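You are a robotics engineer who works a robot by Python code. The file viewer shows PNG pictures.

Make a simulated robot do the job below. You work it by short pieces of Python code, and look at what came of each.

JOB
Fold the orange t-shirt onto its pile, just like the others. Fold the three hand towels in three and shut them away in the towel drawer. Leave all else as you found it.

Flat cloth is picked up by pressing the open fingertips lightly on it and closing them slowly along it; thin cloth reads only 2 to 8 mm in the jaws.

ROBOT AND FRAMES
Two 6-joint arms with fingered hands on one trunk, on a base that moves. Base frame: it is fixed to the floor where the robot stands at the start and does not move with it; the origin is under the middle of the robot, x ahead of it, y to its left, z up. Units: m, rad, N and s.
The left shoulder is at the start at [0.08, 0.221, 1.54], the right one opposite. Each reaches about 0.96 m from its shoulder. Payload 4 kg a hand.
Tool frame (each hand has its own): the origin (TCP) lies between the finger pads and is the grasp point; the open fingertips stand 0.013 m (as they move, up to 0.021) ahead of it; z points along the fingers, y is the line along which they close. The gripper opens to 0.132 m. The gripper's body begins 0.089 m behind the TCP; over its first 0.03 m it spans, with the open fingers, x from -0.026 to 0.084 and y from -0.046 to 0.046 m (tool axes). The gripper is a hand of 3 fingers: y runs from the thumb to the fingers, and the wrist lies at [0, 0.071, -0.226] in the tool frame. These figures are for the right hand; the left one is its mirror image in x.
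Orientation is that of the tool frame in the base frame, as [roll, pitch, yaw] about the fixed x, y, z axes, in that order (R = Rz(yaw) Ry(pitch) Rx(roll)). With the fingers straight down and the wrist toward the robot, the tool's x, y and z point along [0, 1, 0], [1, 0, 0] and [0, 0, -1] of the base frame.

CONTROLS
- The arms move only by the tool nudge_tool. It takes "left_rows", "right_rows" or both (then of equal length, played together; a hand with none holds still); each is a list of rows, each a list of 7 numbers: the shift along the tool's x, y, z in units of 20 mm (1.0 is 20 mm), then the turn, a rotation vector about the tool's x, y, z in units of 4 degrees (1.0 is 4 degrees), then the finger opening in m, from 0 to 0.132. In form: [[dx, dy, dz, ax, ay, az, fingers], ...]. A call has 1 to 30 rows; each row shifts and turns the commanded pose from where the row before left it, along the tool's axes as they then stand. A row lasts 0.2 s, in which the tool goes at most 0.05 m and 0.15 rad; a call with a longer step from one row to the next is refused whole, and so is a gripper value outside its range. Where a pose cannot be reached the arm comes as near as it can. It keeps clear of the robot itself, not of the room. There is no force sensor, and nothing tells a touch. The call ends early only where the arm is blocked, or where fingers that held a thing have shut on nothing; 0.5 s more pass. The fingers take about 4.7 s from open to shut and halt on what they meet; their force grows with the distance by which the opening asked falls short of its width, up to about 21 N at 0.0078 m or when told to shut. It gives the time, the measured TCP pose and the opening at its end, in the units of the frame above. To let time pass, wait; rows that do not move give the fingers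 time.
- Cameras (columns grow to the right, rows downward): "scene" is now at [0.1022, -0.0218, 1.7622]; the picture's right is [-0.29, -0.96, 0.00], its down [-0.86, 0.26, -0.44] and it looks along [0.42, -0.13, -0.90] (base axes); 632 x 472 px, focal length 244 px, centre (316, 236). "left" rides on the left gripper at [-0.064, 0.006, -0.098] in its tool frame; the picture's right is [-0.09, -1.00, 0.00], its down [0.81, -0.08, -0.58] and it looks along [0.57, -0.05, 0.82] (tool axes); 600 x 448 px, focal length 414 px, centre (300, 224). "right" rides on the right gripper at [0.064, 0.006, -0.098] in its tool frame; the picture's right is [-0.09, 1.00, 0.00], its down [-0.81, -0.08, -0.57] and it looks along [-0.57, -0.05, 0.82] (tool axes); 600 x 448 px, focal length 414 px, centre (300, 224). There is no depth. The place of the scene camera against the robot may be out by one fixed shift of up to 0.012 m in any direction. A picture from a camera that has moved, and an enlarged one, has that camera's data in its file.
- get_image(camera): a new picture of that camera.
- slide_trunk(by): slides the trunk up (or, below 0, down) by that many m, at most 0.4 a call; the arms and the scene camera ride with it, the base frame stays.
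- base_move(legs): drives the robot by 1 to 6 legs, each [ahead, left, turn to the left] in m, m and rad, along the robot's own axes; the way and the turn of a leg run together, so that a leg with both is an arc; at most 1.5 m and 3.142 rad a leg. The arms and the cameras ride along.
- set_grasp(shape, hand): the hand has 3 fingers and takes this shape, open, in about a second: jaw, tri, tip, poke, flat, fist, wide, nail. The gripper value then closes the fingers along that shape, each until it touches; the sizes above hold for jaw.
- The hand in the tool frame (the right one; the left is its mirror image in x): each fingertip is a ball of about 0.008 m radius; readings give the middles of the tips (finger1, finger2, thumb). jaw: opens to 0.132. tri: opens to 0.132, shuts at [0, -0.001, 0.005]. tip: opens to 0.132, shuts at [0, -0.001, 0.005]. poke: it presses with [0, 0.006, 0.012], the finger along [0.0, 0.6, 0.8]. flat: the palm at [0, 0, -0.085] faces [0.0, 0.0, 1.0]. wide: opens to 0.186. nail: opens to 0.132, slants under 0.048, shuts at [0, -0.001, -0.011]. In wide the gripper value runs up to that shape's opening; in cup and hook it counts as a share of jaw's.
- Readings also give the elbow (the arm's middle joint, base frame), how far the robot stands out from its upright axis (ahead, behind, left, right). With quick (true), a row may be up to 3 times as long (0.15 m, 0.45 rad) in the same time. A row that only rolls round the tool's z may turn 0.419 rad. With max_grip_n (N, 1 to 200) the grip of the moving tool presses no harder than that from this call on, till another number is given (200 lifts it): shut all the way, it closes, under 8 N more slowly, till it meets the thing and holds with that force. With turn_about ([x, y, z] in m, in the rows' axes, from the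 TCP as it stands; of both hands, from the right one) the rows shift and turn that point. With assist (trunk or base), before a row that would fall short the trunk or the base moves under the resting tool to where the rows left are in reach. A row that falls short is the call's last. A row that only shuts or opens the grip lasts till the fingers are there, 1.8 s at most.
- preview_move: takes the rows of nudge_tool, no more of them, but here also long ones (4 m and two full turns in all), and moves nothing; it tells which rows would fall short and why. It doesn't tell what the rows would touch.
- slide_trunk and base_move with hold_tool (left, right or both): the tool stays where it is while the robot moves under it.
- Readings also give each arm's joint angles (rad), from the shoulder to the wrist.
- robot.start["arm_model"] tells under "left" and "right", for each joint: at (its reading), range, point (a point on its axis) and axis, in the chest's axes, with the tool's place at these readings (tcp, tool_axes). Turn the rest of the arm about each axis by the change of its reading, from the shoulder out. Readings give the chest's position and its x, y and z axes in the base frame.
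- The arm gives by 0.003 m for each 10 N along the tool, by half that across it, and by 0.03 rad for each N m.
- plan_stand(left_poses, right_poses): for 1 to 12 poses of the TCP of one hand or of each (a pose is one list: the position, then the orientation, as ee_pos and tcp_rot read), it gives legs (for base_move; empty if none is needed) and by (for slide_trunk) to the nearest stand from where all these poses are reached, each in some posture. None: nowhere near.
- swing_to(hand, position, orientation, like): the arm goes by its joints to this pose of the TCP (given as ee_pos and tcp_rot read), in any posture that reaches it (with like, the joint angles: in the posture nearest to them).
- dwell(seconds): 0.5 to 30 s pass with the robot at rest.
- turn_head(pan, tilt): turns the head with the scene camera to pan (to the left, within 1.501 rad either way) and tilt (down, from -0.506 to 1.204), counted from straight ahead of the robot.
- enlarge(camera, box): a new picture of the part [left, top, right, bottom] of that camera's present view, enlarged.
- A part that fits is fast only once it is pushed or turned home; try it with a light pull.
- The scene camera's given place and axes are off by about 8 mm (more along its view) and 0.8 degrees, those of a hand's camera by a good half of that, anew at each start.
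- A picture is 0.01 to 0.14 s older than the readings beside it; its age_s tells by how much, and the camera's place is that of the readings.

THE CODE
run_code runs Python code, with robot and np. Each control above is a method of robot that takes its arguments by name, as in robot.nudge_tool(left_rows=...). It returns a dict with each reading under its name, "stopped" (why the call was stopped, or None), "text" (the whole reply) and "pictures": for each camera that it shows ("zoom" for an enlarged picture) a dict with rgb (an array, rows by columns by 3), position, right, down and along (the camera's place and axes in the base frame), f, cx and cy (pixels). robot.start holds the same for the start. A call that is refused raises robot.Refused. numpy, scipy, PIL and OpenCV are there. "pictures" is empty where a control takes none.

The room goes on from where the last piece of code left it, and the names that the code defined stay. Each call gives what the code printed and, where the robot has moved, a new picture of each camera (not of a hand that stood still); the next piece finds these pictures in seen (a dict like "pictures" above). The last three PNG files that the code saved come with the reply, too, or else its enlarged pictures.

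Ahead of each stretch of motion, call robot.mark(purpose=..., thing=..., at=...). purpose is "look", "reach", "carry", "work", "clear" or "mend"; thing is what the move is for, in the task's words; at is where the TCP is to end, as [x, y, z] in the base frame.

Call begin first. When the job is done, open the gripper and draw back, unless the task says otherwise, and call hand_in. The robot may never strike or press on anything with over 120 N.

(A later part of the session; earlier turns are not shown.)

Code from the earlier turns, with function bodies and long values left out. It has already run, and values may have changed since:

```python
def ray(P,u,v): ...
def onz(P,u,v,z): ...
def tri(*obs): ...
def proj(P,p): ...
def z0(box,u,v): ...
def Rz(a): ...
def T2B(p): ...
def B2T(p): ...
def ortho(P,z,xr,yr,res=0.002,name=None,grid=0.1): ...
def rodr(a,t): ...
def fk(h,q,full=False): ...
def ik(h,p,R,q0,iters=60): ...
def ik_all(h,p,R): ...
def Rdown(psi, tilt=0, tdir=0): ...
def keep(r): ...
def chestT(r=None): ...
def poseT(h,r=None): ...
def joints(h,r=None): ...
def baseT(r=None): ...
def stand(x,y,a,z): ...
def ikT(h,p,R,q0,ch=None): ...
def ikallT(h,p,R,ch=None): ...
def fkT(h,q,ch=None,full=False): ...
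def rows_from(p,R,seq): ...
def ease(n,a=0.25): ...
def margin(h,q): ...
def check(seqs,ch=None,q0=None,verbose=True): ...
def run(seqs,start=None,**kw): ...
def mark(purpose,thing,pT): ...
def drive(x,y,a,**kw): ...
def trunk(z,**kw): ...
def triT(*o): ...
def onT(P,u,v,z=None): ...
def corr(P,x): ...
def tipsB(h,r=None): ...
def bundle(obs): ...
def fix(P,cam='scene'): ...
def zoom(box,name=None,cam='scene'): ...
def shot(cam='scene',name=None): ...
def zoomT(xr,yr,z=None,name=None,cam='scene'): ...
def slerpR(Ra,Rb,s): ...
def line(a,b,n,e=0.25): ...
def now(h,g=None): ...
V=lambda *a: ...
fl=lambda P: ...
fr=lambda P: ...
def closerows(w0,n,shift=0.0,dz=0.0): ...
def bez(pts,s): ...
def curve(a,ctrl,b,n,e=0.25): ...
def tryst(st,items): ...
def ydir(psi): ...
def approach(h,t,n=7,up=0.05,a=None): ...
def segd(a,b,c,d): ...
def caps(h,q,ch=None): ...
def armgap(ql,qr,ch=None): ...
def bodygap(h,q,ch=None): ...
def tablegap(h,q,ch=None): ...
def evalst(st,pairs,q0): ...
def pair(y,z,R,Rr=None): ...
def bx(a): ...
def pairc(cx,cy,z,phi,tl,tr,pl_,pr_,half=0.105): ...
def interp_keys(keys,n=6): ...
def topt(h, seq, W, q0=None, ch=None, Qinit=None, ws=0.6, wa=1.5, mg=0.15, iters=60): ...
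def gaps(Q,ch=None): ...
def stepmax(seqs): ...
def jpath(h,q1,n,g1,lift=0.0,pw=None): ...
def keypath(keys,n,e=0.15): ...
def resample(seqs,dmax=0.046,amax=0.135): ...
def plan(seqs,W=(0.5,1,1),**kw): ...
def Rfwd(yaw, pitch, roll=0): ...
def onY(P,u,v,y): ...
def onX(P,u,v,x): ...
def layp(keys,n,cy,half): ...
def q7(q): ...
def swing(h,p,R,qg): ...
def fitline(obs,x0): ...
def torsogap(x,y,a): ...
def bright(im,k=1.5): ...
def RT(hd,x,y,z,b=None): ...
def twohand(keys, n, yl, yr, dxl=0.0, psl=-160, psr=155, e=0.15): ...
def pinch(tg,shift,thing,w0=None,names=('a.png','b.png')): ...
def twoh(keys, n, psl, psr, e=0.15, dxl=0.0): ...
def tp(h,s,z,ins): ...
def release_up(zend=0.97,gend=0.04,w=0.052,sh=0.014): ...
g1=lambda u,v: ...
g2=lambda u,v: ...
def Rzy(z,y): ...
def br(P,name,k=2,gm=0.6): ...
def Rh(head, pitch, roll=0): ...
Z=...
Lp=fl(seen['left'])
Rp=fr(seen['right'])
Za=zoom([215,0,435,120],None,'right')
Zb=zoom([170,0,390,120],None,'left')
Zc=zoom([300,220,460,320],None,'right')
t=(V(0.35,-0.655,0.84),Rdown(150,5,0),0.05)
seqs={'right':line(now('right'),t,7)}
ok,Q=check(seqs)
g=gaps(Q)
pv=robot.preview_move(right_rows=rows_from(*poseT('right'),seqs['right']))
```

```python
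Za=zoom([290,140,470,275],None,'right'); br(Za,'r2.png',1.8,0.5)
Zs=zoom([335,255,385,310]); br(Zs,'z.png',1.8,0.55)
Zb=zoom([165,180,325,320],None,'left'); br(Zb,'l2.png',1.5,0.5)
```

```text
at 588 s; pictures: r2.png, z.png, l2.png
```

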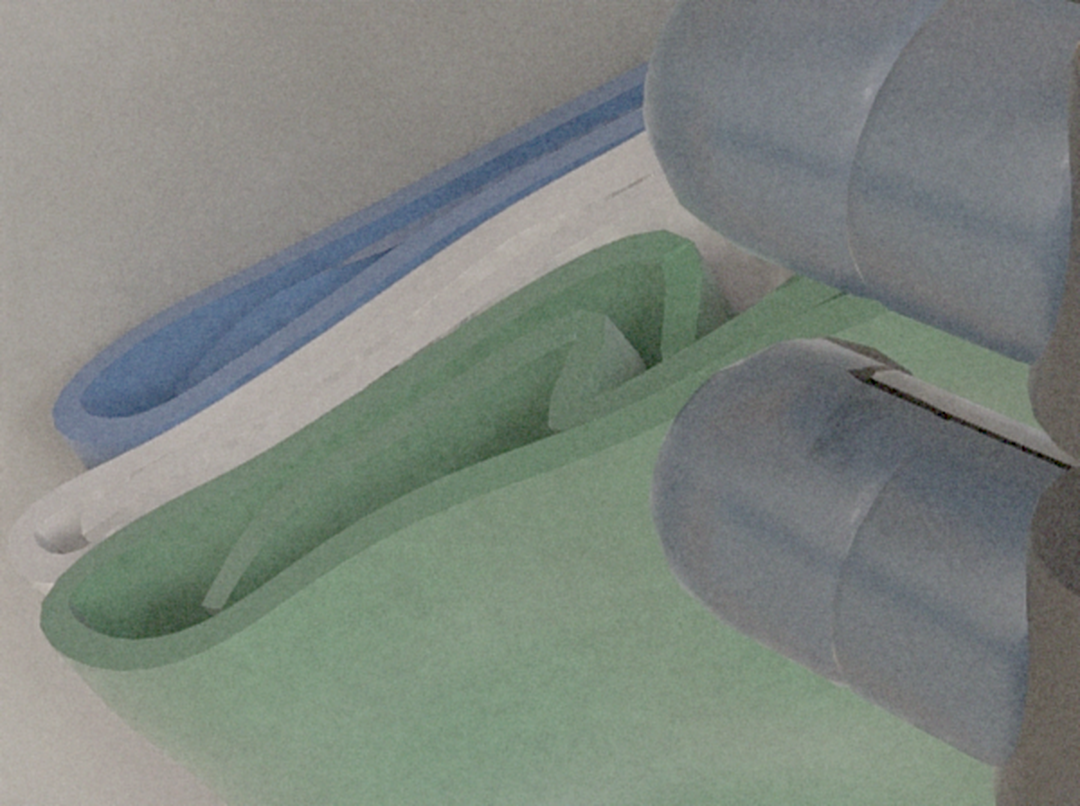

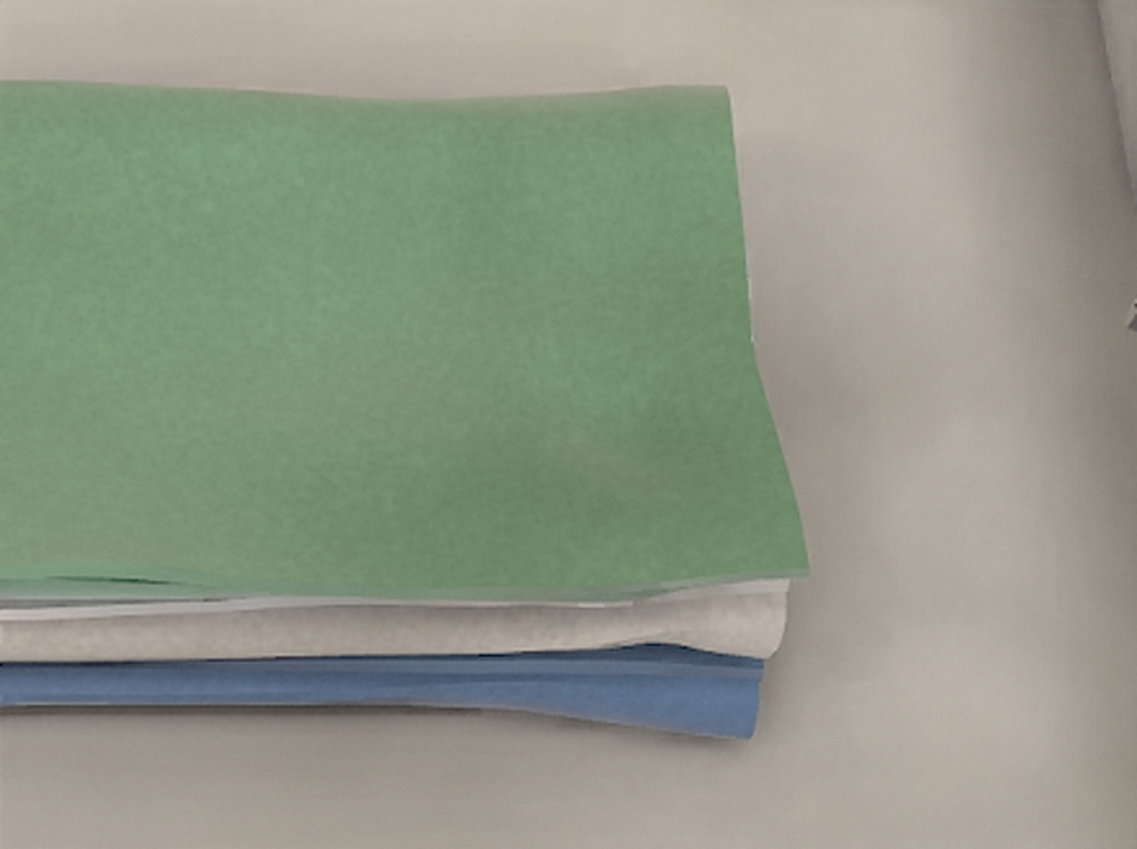

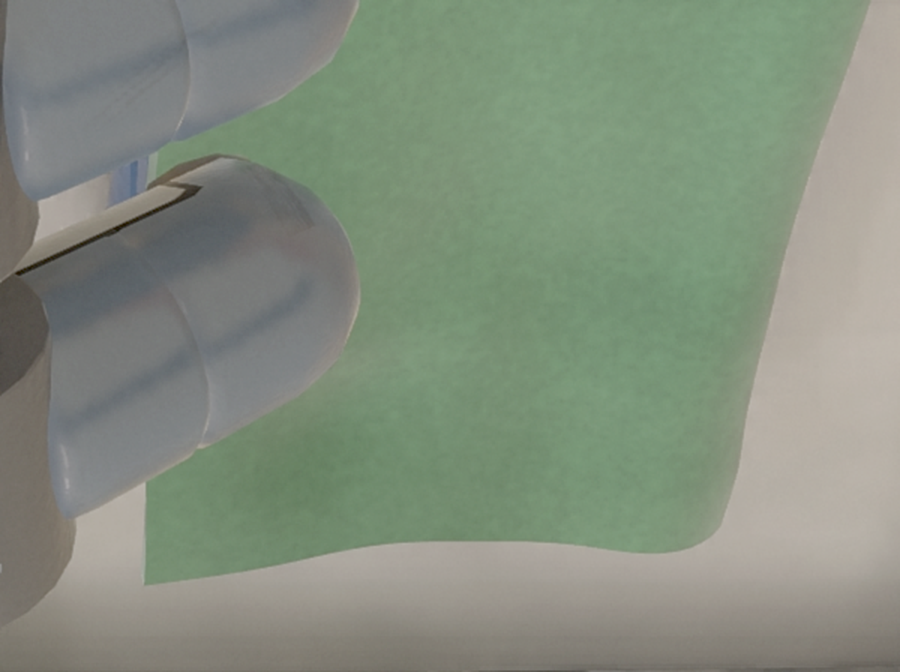

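```python
Rk=Rdown(172,30,0); wk=0.05
def tcp_from_tip(tip,R,w): return np.array(tip)-R[:,1]*(w/2+0.008)-R[:,2]*0.005
pre=(tcp_from_tip(V(0.276,-0.553,0.717),Rk,wk),Rk,wk); print(pre[0])
seqs={'right':curve(now('right',wk),[V(0.31,-0.57,0.82)],pre,9)}
ok,Q=check(seqs); g=gaps(Q); print(g,stepmax(seqs))
for p,R,_ in seqs['right']:
    d=R.T@(V(0.19,p[1],0.77)-p); print(np.round(d,3),end=' ')
pv=robot.preview_move(right_rows=rows_from(*poseT('right'),seqs['right'])); print(pv['text'][:22])
if ok and pv['text'].startswith('every row'):
    mark('mend','green hand towel',pre[0]); r=run(seqs); br(shot('right'),'r2.png',1.8,0.5)
```

```text
[ 0.3018 -0.5576  0.7377]
right n 9 ikerr 0.0000 maxstep 0.20 margins [1.7  0.61 0.42 1.81 0.85 0.27] min|j6| 0.29
{'arm': 0.194, 'body': 0.001, 'table': 0.209} [0.0217 0.0784]
[0.079 0.143 0.051] [0.07  0.141 0.039] [0.059 0.137 0.023] [0.049 0.131 0.006] [ 0.039  0.122 -0.014] [ 0.029  0.111 -0.035] [ 0.021  0.098 -0.057] [ 0.014  0.086 -0.076] [ 0.011  0.08  -0.084] every row is in reach

right at [ 0.3025 -0.5571  0.7377] err mm [0.7 0.4 0. ] rot 0.005 w 0.0484 t 591.0
at 591 s; pictures: scene, right, r2.png
```

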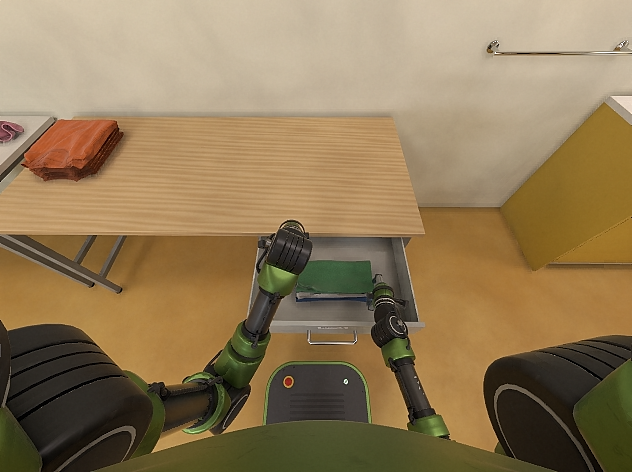

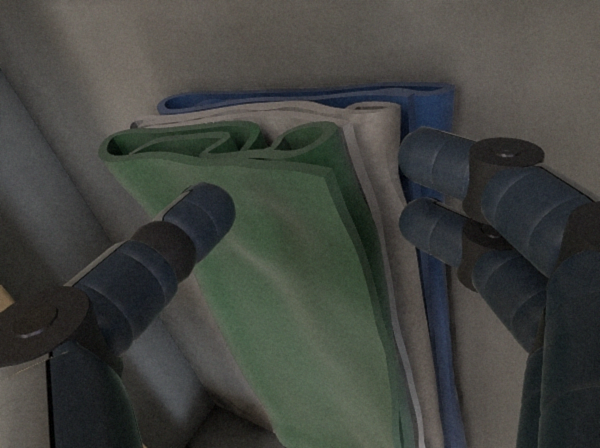

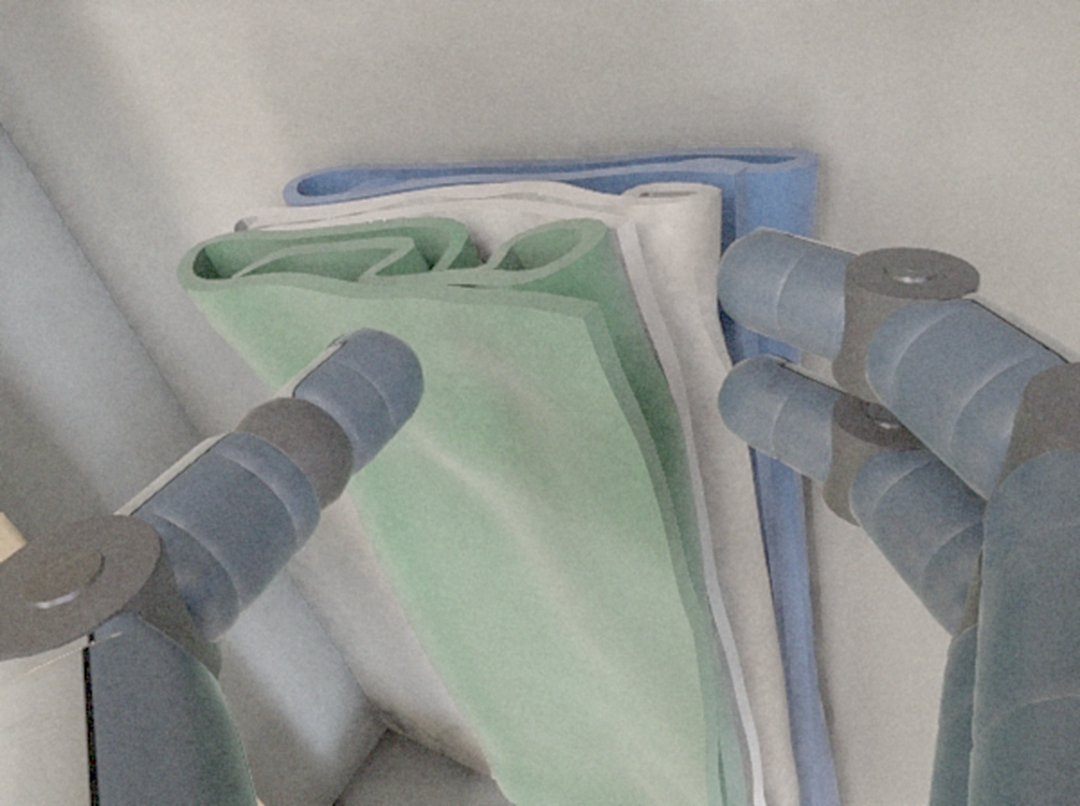

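```python
Za=zoom([90,75,460,230],None,'right'); br(Za,'r2.png',2,0.5)
Rp=fr(seen['right'])
for n,uv in [('far fold',(100,152)),('bottom Z turn',(260,125)),('Z top',(240,152)),('mid turn',(228,133)),('mid back',(203,153)),('loop far',(268,152)),('loop tip',(336,126)),('loop top',(305,155)),('flap corner',(329,169)),('white edge',(345,126)),('white near',(399,106)),('white top mid',(285,118)),('blue near',(453,88))]:
    print(n,onY(Rp,*uv,-0.563))
Zs=zoom([280,240,400,322]); br(Zs,'z.png',1.5,0.55)
```

```text
far fold [ 0.4282 -0.563   0.7209]
bottom Z turn [ 0.3517 -0.563   0.6937]
Z top [ 0.3451 -0.563   0.7164]
mid turn [ 0.3635 -0.563   0.701 ]
mid back [ 0.3627 -0.563   0.7182]
loop far [ 0.3325 -0.563   0.7157]
loop tip [ 0.3154 -0.563   0.6952]
loop top [ 0.3163 -0.563   0.7169]
flap corner [ 0.3032 -0.563   0.7248]
white edge [ 0.3117 -0.563   0.6953]
white near [ 0.2974 -0.563   0.679 ]
white top mid [ 0.3431 -0.563   0.6873]
blue near [ 0.282  -0.563   0.6641]
at 591 s; pictures: r2.png, z.png
```

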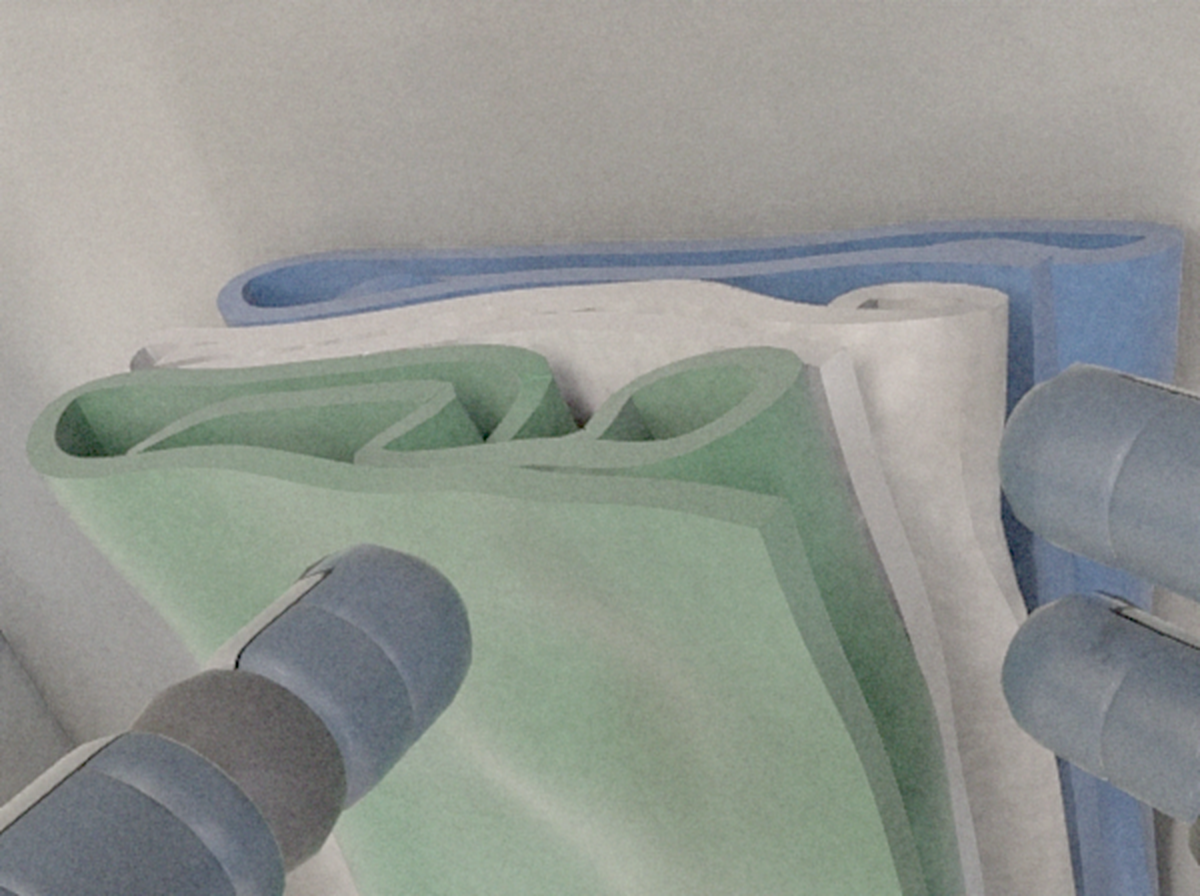

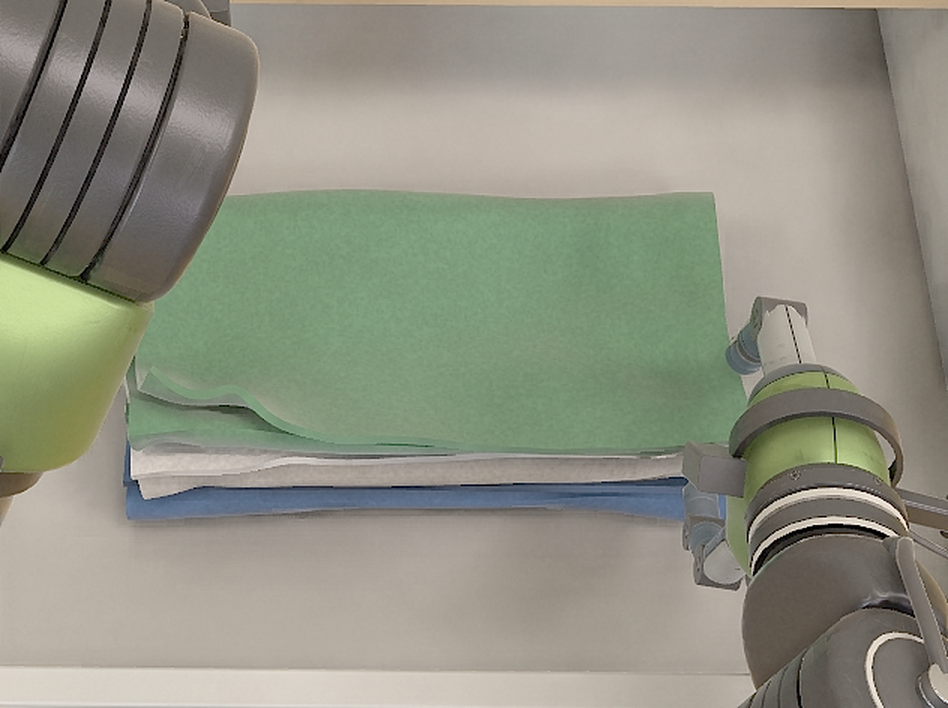

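```python
hov={'right':(V(0.311,-0.538,0.752),Rdown(170,6,0),0.030),'left':(V(0.312,-0.285,0.785),Rdown(-178,6,0),0.05)}
seqs={'right':line(now('right'),hov['right'],8),'left':line(now('left'),hov['left'],8)}
ok,Q=check(seqs); g=gaps(Q); print(g,stepmax(seqs))
pv=robot.preview_move(**{h+'_rows':rows_from(*poseT(h),seqs[h]) for h in seqs}); print(pv['text'][:22])
if ok and pv['text'].startswith('every row'):
    mark('mend','green hand towel',hov['right'][0]); r=run(seqs); br(shot('left'),'l2.png',1.8,0.5)
```

```text
right n 8 ikerr 0.0000 maxstep 0.20 margins [1.68 0.63 0.6  1.92 1.11 0.34] min|j6| 0.32
left n 8 ikerr 0.0000 maxstep 0.07 margins [1.3  0.93 0.27 2.39 0.51 0.37] min|j6| 1.08
{'arm': 0.12, 'body': 0.018, 'table': 0.189} [0.0265 0.0637]
every row is in reach

right at [ 0.3114 -0.5375  0.7511] err mm [ 0.4  0.5 -0.9] rot 0.005 w 0.0306 t 593.9
left at [ 0.3122 -0.2849  0.785 ] err mm [0.2 0.1 0. ] rot 0.003 w 0.0498 t 593.9
at 594 s; pictures: scene, right, left, l2.png
```

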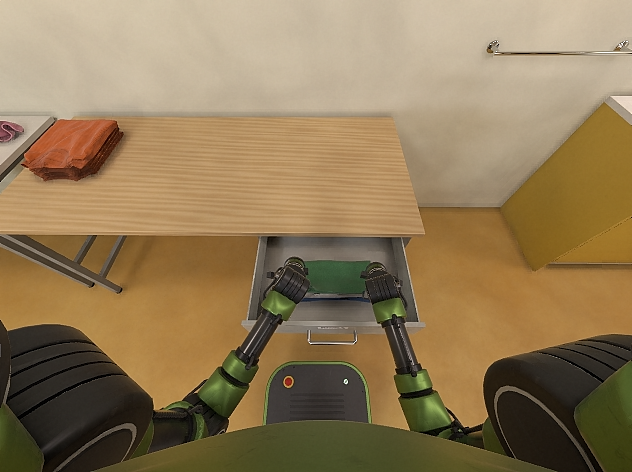

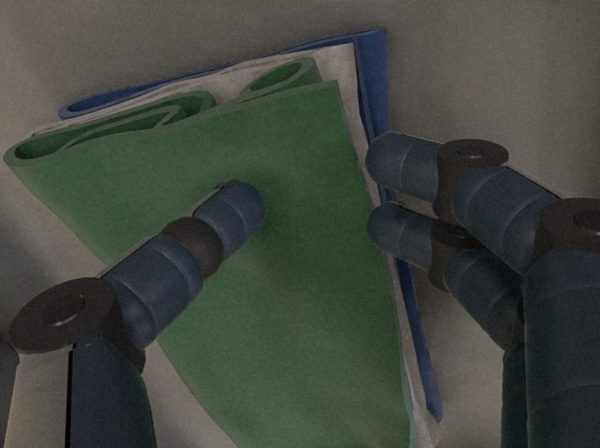

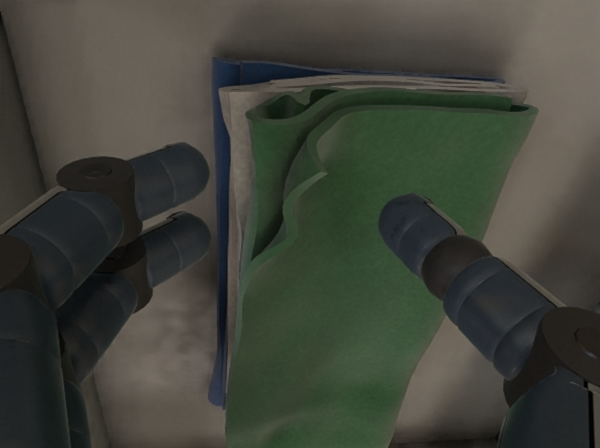

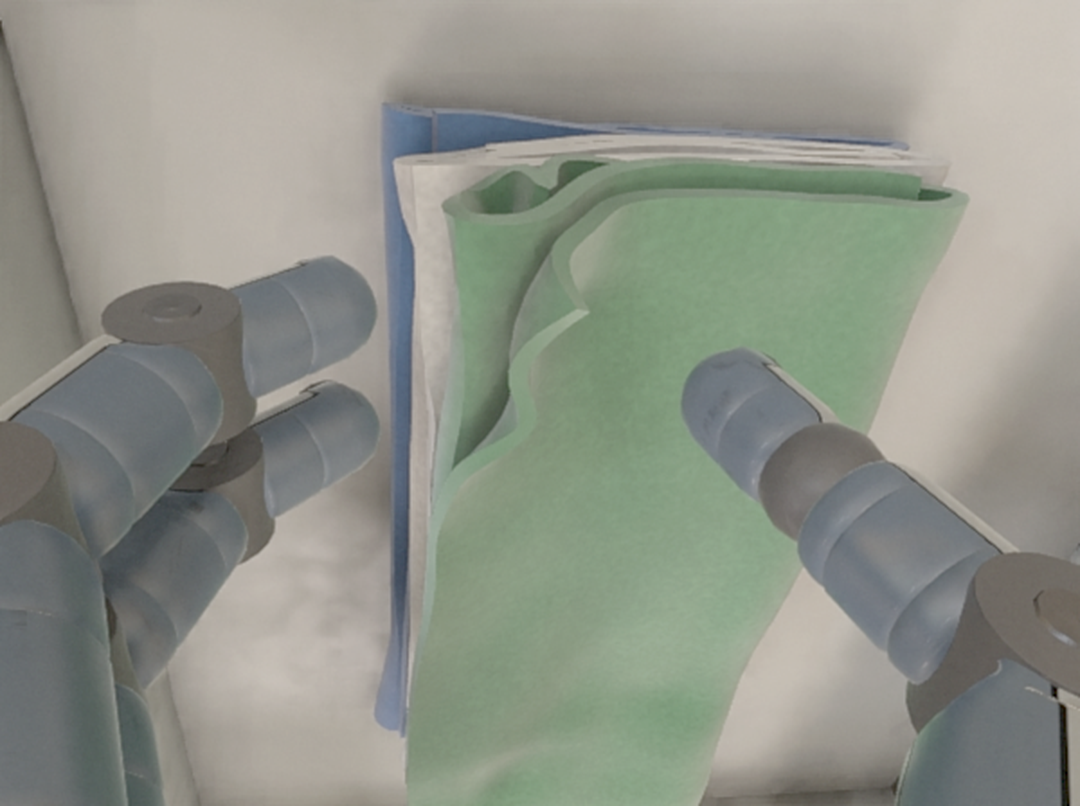

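```python
Lp=fl(seen['left'])
for n,uv in [('far',(537,110)),('loop tip',(247,115)),('loop top',(280,120)),('flap bend',(345,112)),('flap mid',(420,108)),('white near',(220,89))]: print(n,onY(Lp,*uv,-0.271))
tr=(V(0.316,-0.539,0.7085),Rdown(172,10,0),0.030)
tl=(V(0.392,-0.296,0.729),Rdown(-180,12,0),0.012)
a=now('left')
seqs={'right':approach('right',tr,7,0.03),'left':curve(a,[V(0.385,-0.292,0.79)],tl,9)}
ok,Q=check(seqs); g=gaps(Q); print(g,stepmax(seqs))
if ok:
    mark('mend','green hand towel',tr[0]); r=run(seqs); br(shot('right'),'r2.png',1.4,0.5)
```

```text
far [ 0.436  -0.271   0.7056]
loop tip [ 0.299  -0.271   0.7413]
loop top [ 0.3105 -0.271   0.7435]
flap bend [ 0.3368 -0.271   0.7301]
flap mid [ 0.3723 -0.271   0.7176]
white near [ 0.2888 -0.271   0.7161]
right n 9 ikerr 0.0000 maxstep 0.03 margins [1.68 0.8  0.61 2.49 1.13 0.34] min|j6| 0.67
left n 9 ikerr 0.0000 maxstep 0.06 margins [1.33 0.95 0.61 2.33 0.93 0.48] min|j6| 0.79
{'arm': 0.12, 'body': 0.019, 'table': 0.118} [0.015  0.0148]
right at [ 0.3163 -0.5395  0.7091] err mm [ 0.3 -0.5  0.6] rot 0.004 w 0.0306 t 596.4
left at [ 0.3925 -0.2963  0.7288] err mm [ 0.5 -0.3 -0.2] rot 0.004 w 0.0116 t 596.4
at 596 s; pictures: scene, right, left, r2.png
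```

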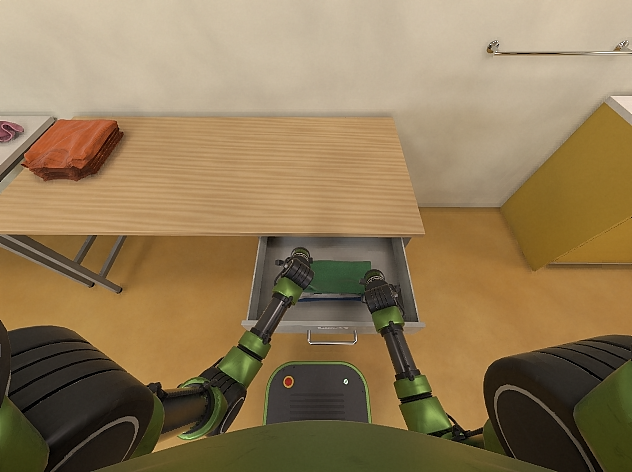

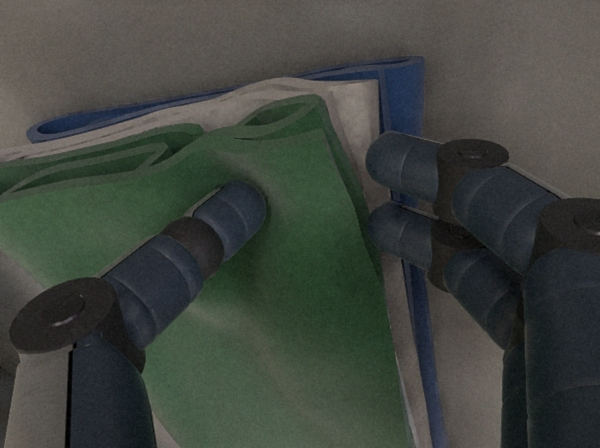

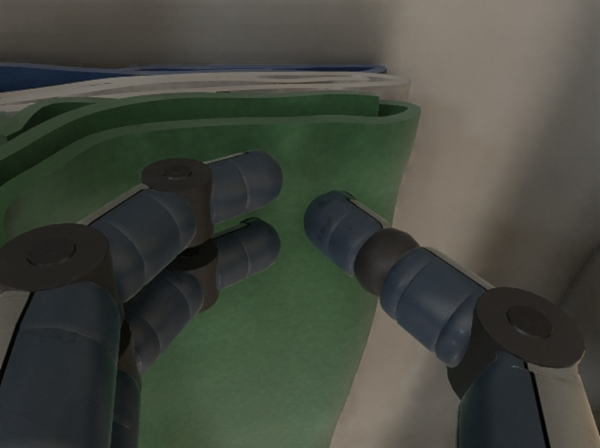

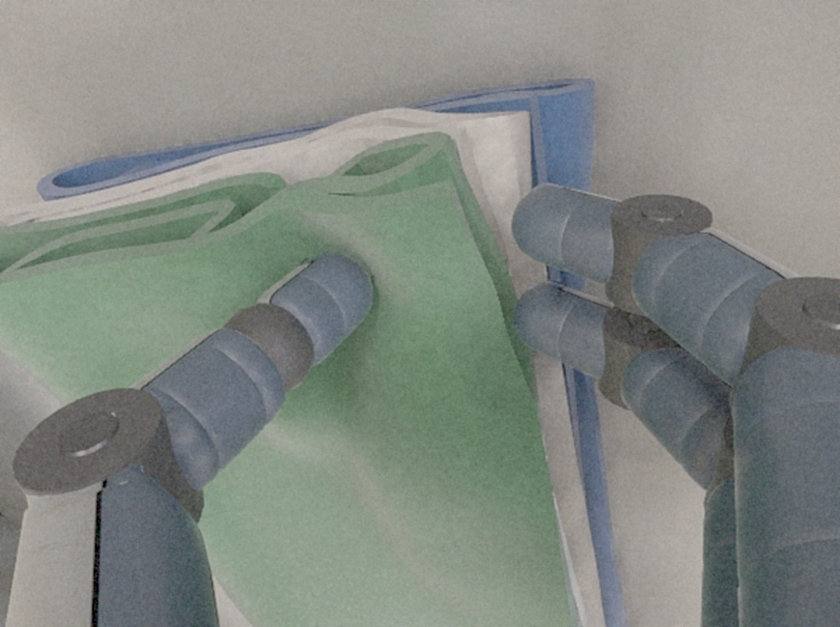

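```python
mark('mend','green hand towel',poseT('right')[0])
rows=[[0,0.005/5/0.02,0,0,0,0,w] for w in (0.026,0.022,0.018,0.014,0.010)]+[[0,0,0,0,0,0,0.008]]
r=keep(robot.nudge_tool(right_rows=rows)); print(poseT('right')[0],r['right_gripper_width'],r['right_fingertips']); br(shot('right'),'r2.png',1.4,0.5)
```

```text
[ 0.3112 -0.539   0.7078] 0.0164 [[0.0116, 0.011, 0.0031], [-0.0123, 0.0129, 0.0028], [0.0005, -0.0097, 0.0016]]
at 598 s; pictures: scene, right, r2.png
```

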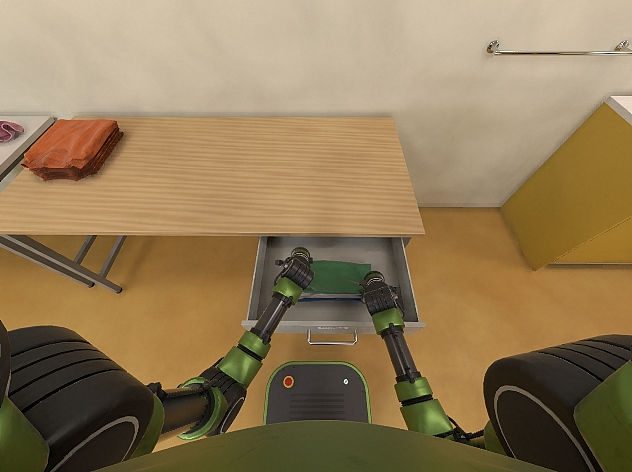

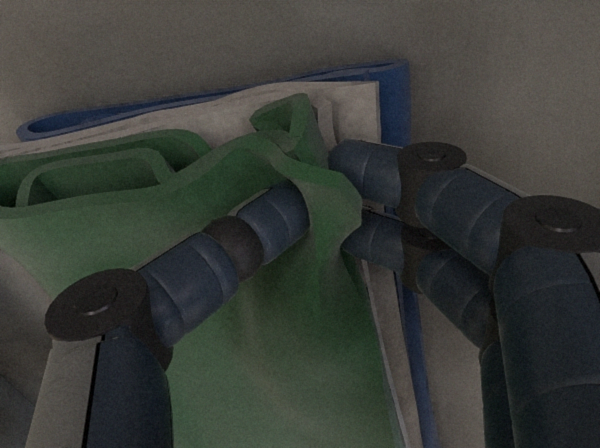

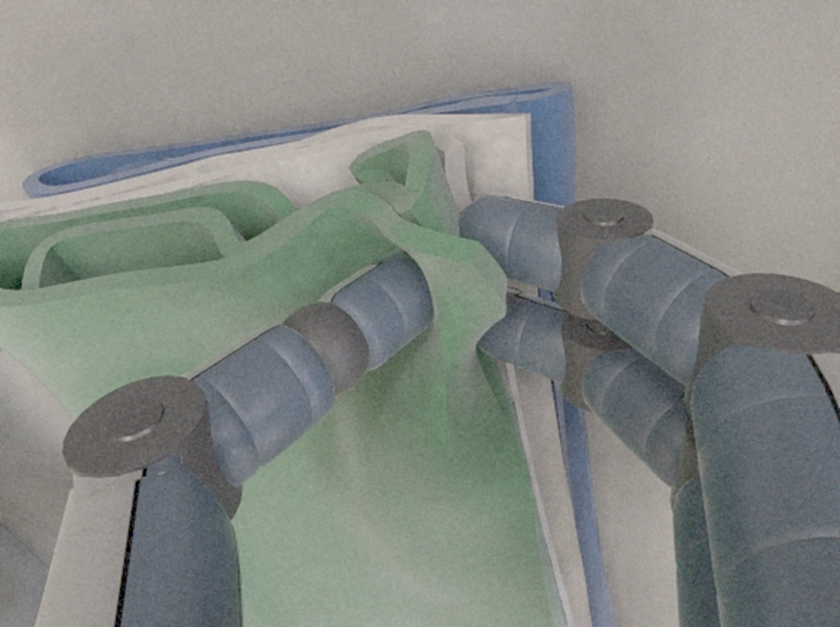

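```python
a=now('right',0.008); l=now('left',0.012)
seqs={'right':curve(a,[a[0]+V(-0.002,0,0.014)],(V(0.292,-0.539,0.722),Rdown(172,20,0),0.008),8),
      'left':line(l,(V(0.318,-0.296,0.727),Rdown(-180,12,0),0.012),8)}
ok,Q=check(seqs); g=gaps(Q); print(g,stepmax(seqs))
if ok:
    mark('mend','green hand towel',seqs['right'][-1][0]); r=run(seqs); br(shot('right'),'r2.png',1.4,0.5); br(shot('left'),'l2.png',1.4,0.5)
    Zs=zoom([280,240,400,322]); br(Zs,'z.png',1.3,0.55)
```

```text
right n 8 ikerr 0.0000 maxstep 0.06 margins [1.63 0.67 0.67 2.18 1.35 0.41] min|j6| 0.49
left n 8 ikerr 0.0000 maxstep 0.03 margins [1.27 0.92 0.78 2.23 1.16 0.57] min|j6| 0.80
{'arm': 0.12, 'body': 0.019, 'table': 0.121} [0.0113 0.0264]
right at [ 0.2919 -0.5389  0.7218] err mm [-0.1  0.1 -0.2] rot 0.005 w 0.015 t 600.2
left at [ 0.3179 -0.2952  0.7275] err mm [-0.1  0.8  0.5] rot 0.004 w 0.0116 t 600.2
at 600 s; pictures: scene, right, left, r2.png, l2.png, z.png
```

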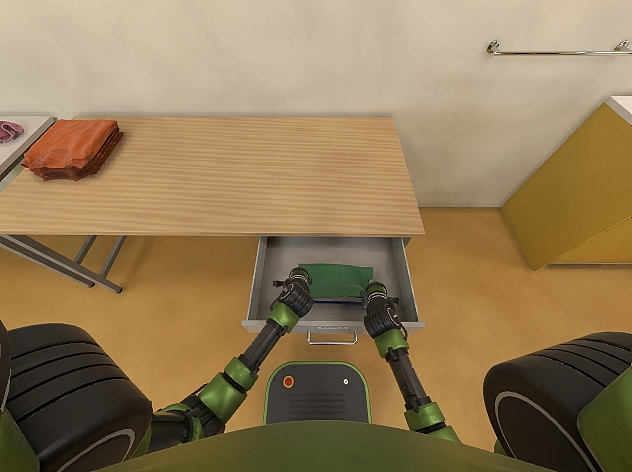

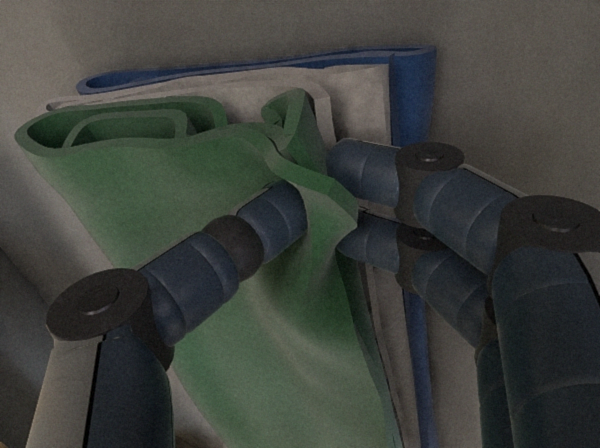

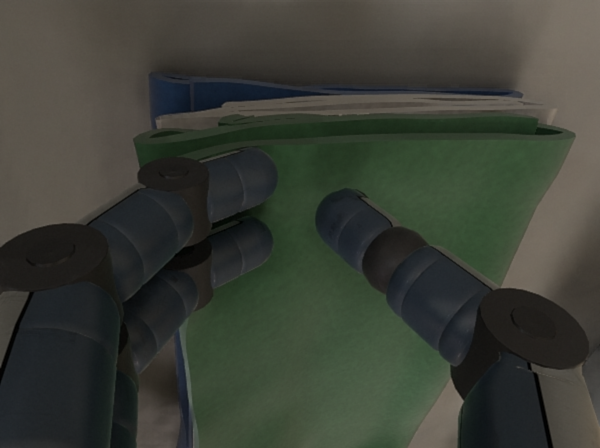

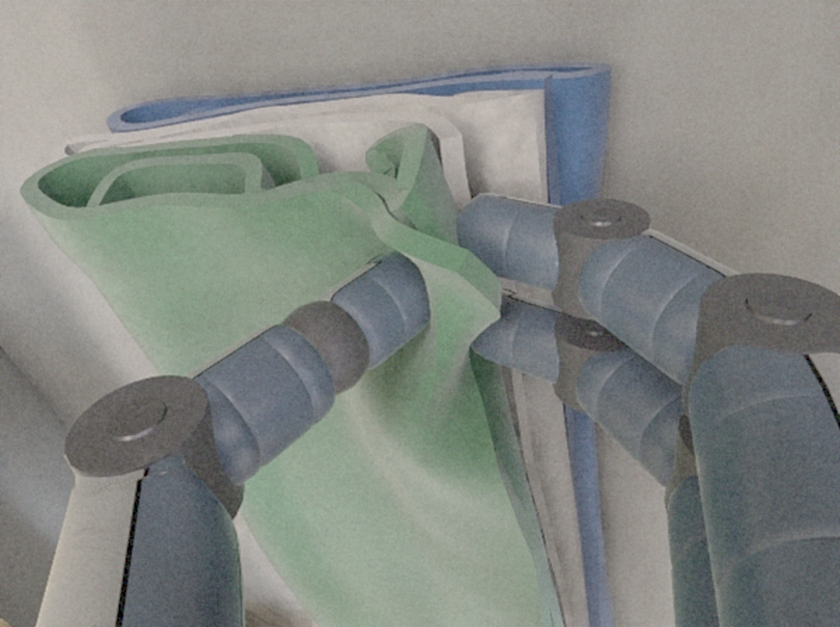

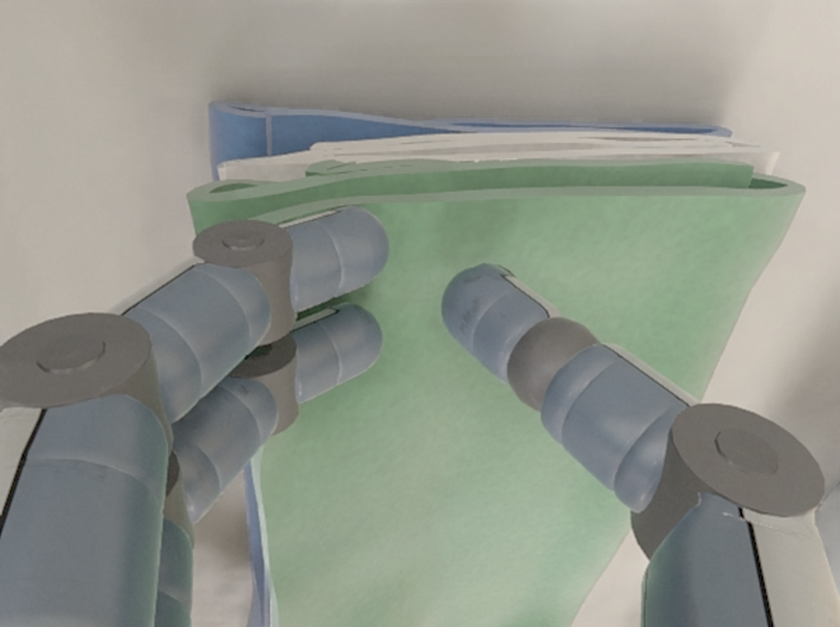

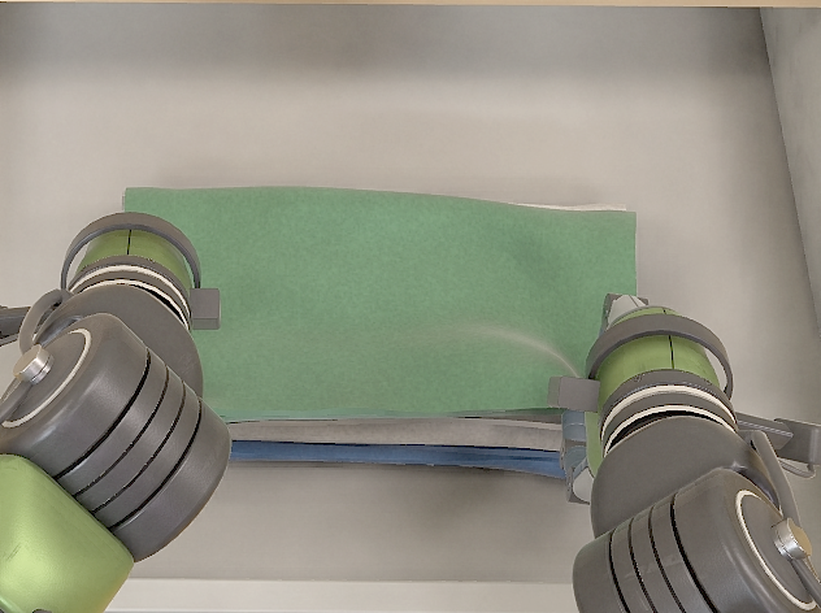

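```python
a=now('right',0.008); l=now('left',0.012)
t=(V(0.300,-0.539,0.752),Rdown(172,32,0),0.008)
seqs={'right':line(a,t,5)}
ok,Q=check(seqs); print(gaps(Q))
if ok:
    mark('mend','green hand towel',t[0]); r=run(seqs); br(shot('right'),'r2.png',1.4,0.5)
```

```text
right n 5 ikerr 0.0000 maxstep 0.15 margins [1.59 0.6  0.65 1.64 1.53 0.77] min|j6| 0.39
{'arm': 0.121, 'body': 0.023, 'table': 0.231}
right at [ 0.2996 -0.5384  0.7517] err mm [-0.4  0.6 -0.3] rot 0.007 w 0.0112 t 601.9
at 602 s; pictures: scene, right, r2.png
```

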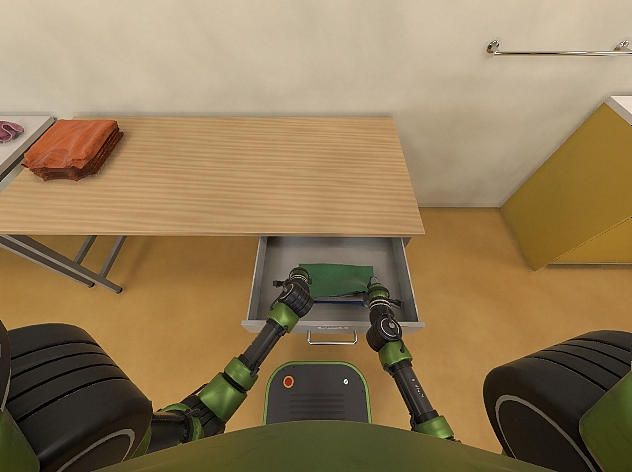

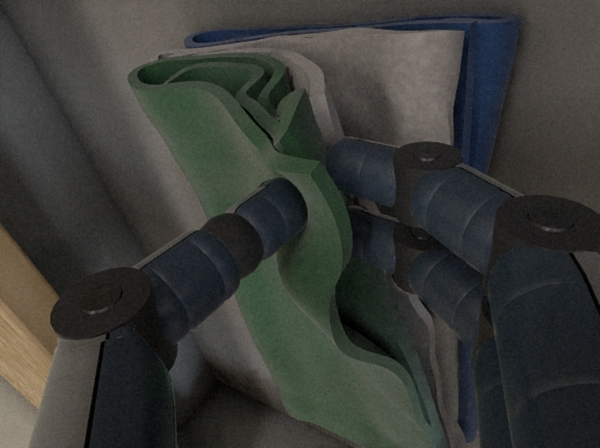

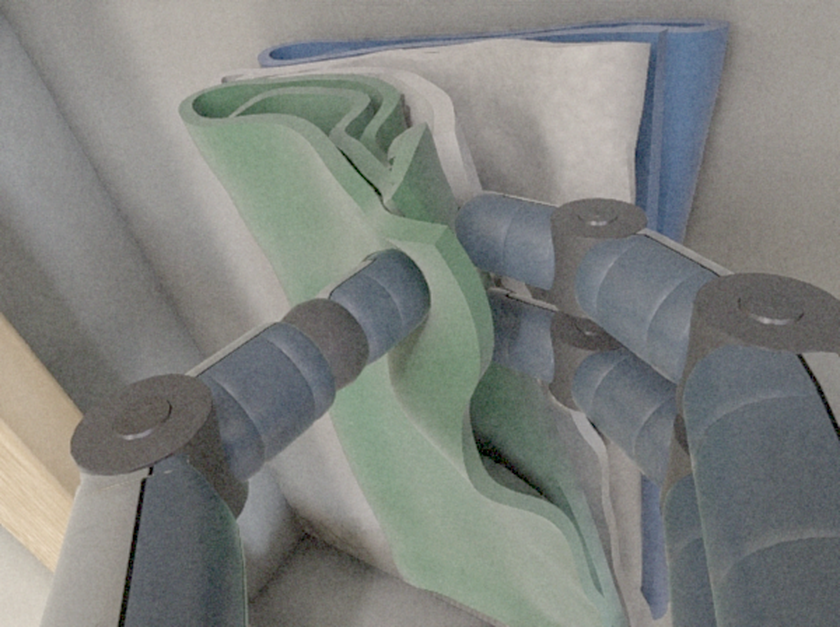

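```python
a=now('right'); l=now('left',0.012)
b_=(a[0]+V(-0.008,0,0.002),a[1],0.05)
sr=[(a[0]+(b_[0]-a[0])*k/6,a[1],a[2]+(0.05-a[2])*min(1,k/5)) for k in range(1,7)]+line(b_,(V(0.292,-0.548,0.80),Rdown(172,24,0),0.05),4)
sl=[l]*4+curve(l,[l[0]+V(-0.012,0,0.01)],(V(0.312,-0.285,0.80),Rdown(-178,8,0),0.04),6)
seqs={'right':sr,'left':sl}
ok,Q=check(seqs); print(gaps(Q))
if ok:
    mark('clear','green hand towel',sr[-1][0]); r=run(seqs); br(shot('right'),'r2.png',1.6,0.5); br(shot('left'),'l2.png',1.4,0.5)
    Zs=zoom([280,240,400,322]); br(Zs,'z.png',1.3,0.55)
```

```text
right n 10 ikerr 0.0000 maxstep 0.25 margins [1.57 0.58 0.43 1.62 1.45 0.55] min|j6| 0.38
left n 10 ikerr 0.0000 maxstep 0.05 margins [1.27 0.9  0.55 2.24 0.92 0.52] min|j6| 0.85
{'arm': 0.13, 'body': 0.02, 'table': 0.187}
right at [ 0.2917 -0.5487  0.8005] err mm [-0.3 -0.7  0.5] rot 0.007 w 0.0496 t 604.5
left at [ 0.3114 -0.2852  0.7997] err mm [-0.6 -0.2 -0.3] rot 0.008 w 0.0396 t 604.5
at 605 s; pictures: scene, right, left, r2.png, l2.png, z.png
```

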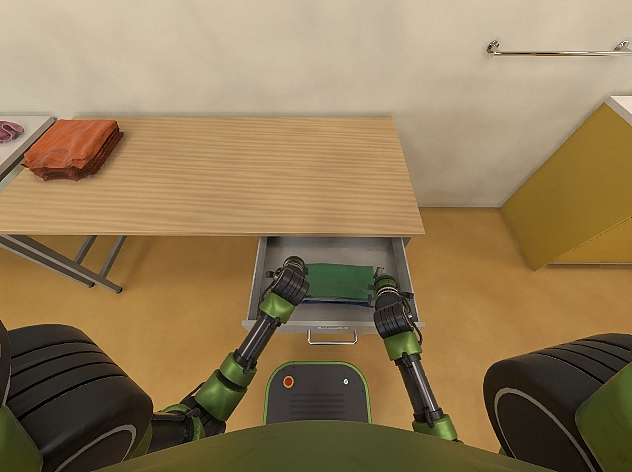

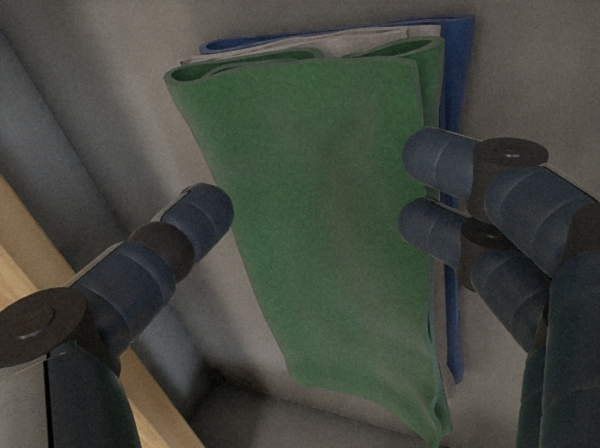

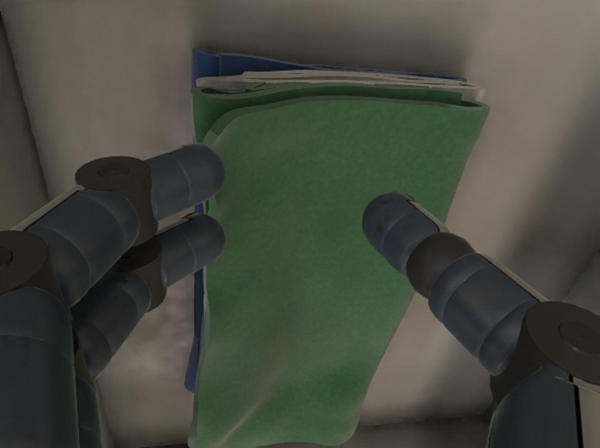

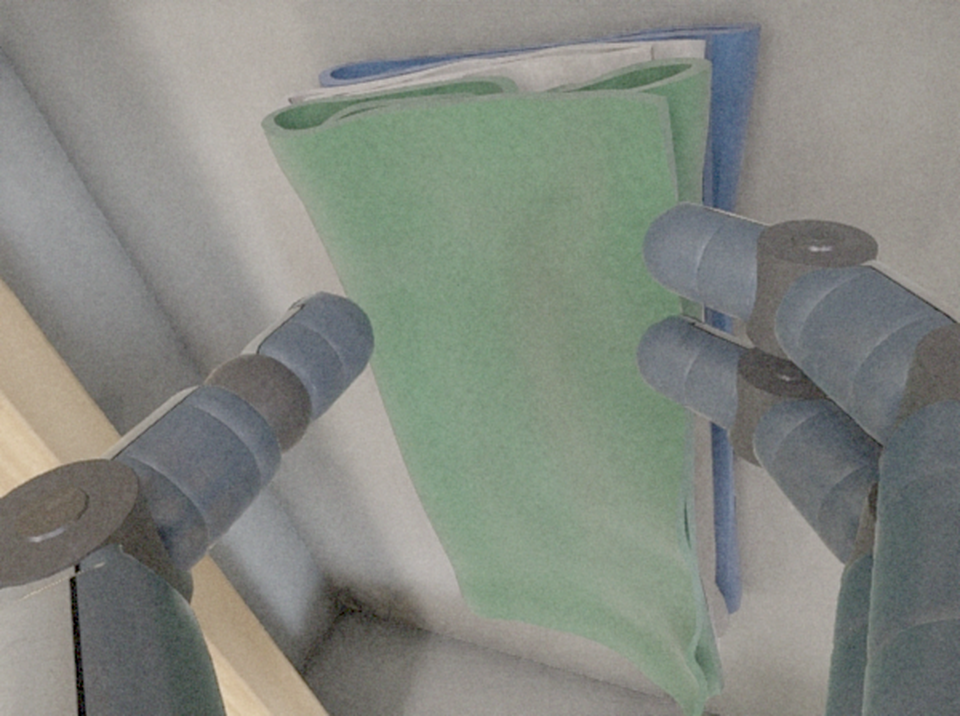

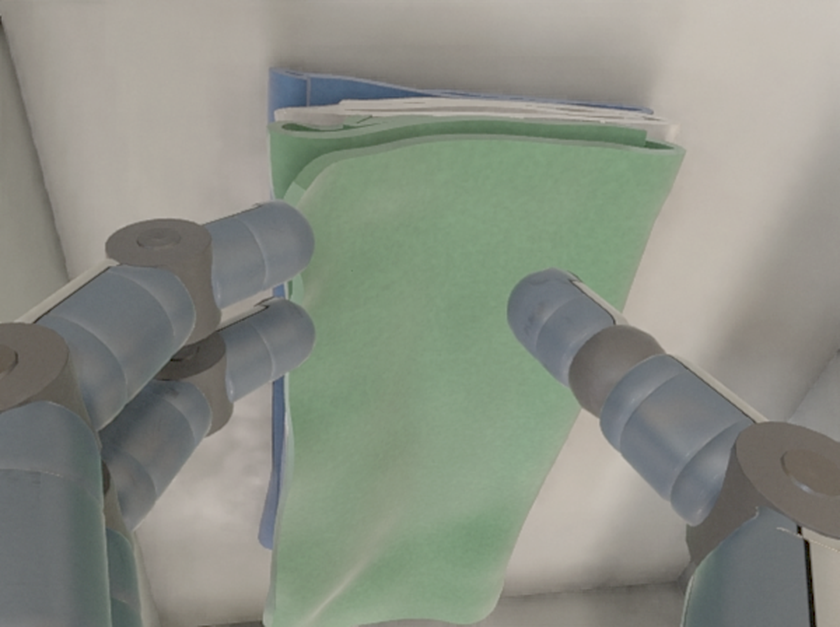

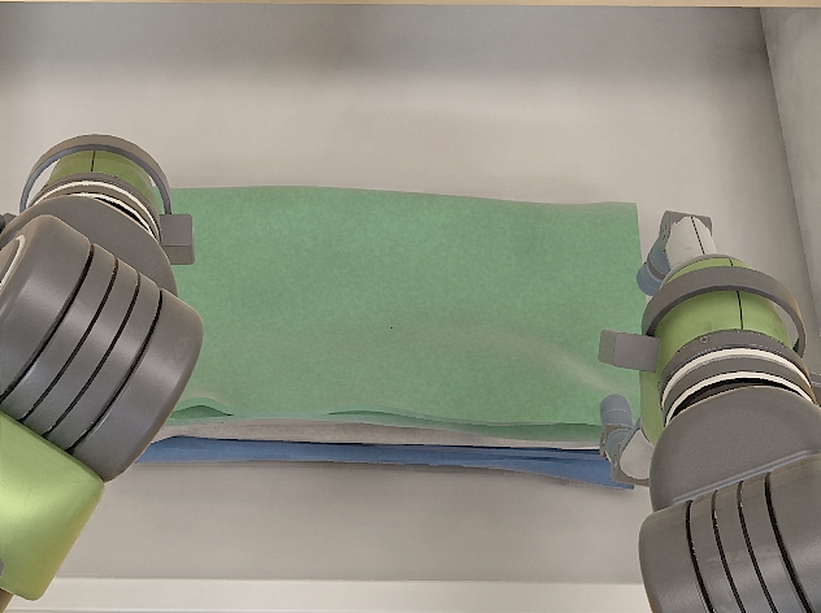

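```python
Lp=fl(seen['left']); Rp=fr(seen['right'])
print('right far',triT((Rp,165,76),(Lp,345,445),(Zs,636/1.3,203/1.3)))
print('curl',triT((Rp,435,446),(Lp,207,137)))
for n,uv in [('far',(165,76)),('near',(444,39)),('flap',(417,60)),('arch',(330,58)),('white near',(441,26)),('white far',(180,62)),('blue near',(474,17)),('blue far',(200,48))]: print(n,onY(Rp,*uv,-0.564))
for n,uv in [('far',(489,106)),('near',(192,88)),('blue near',(193,49))]: print(n,onY(Lp,*uv,-0.272))
Za=zoom([150,0,490,120],None,'right'); br(Za,'r2.png',2,0.5)
Zb=zoom([180,35,500,160],None,'left'); br(Zb,'l2.png',2,0.5)
```

```text
right far (array([ 0.401 , -0.571 ,  0.7284]), array([0.0029, 0.0022, 0.0043]))
curl (array([ 0.2854, -0.289 ,  0.736 ]), array([0.0002, 0.0002]))
far [ 0.438  -0.564   0.6891]
near [ 0.2712 -0.564   0.6985]
flap [ 0.2773 -0.564   0.7224]
arch [ 0.3214 -0.564   0.7023]
white near [ 0.276  -0.564   0.6759]
white far [ 0.4501 -0.564   0.6586]
blue near [ 0.2627 -0.564   0.6692]
blue far [ 0.4576 -0.564   0.6244]
far [ 0.4125 -0.272   0.7249]
near [ 0.2798 -0.272   0.7287]
blue near [ 0.2771 -0.272   0.6689]
at 605 s; pictures: r2.png, l2.png
```

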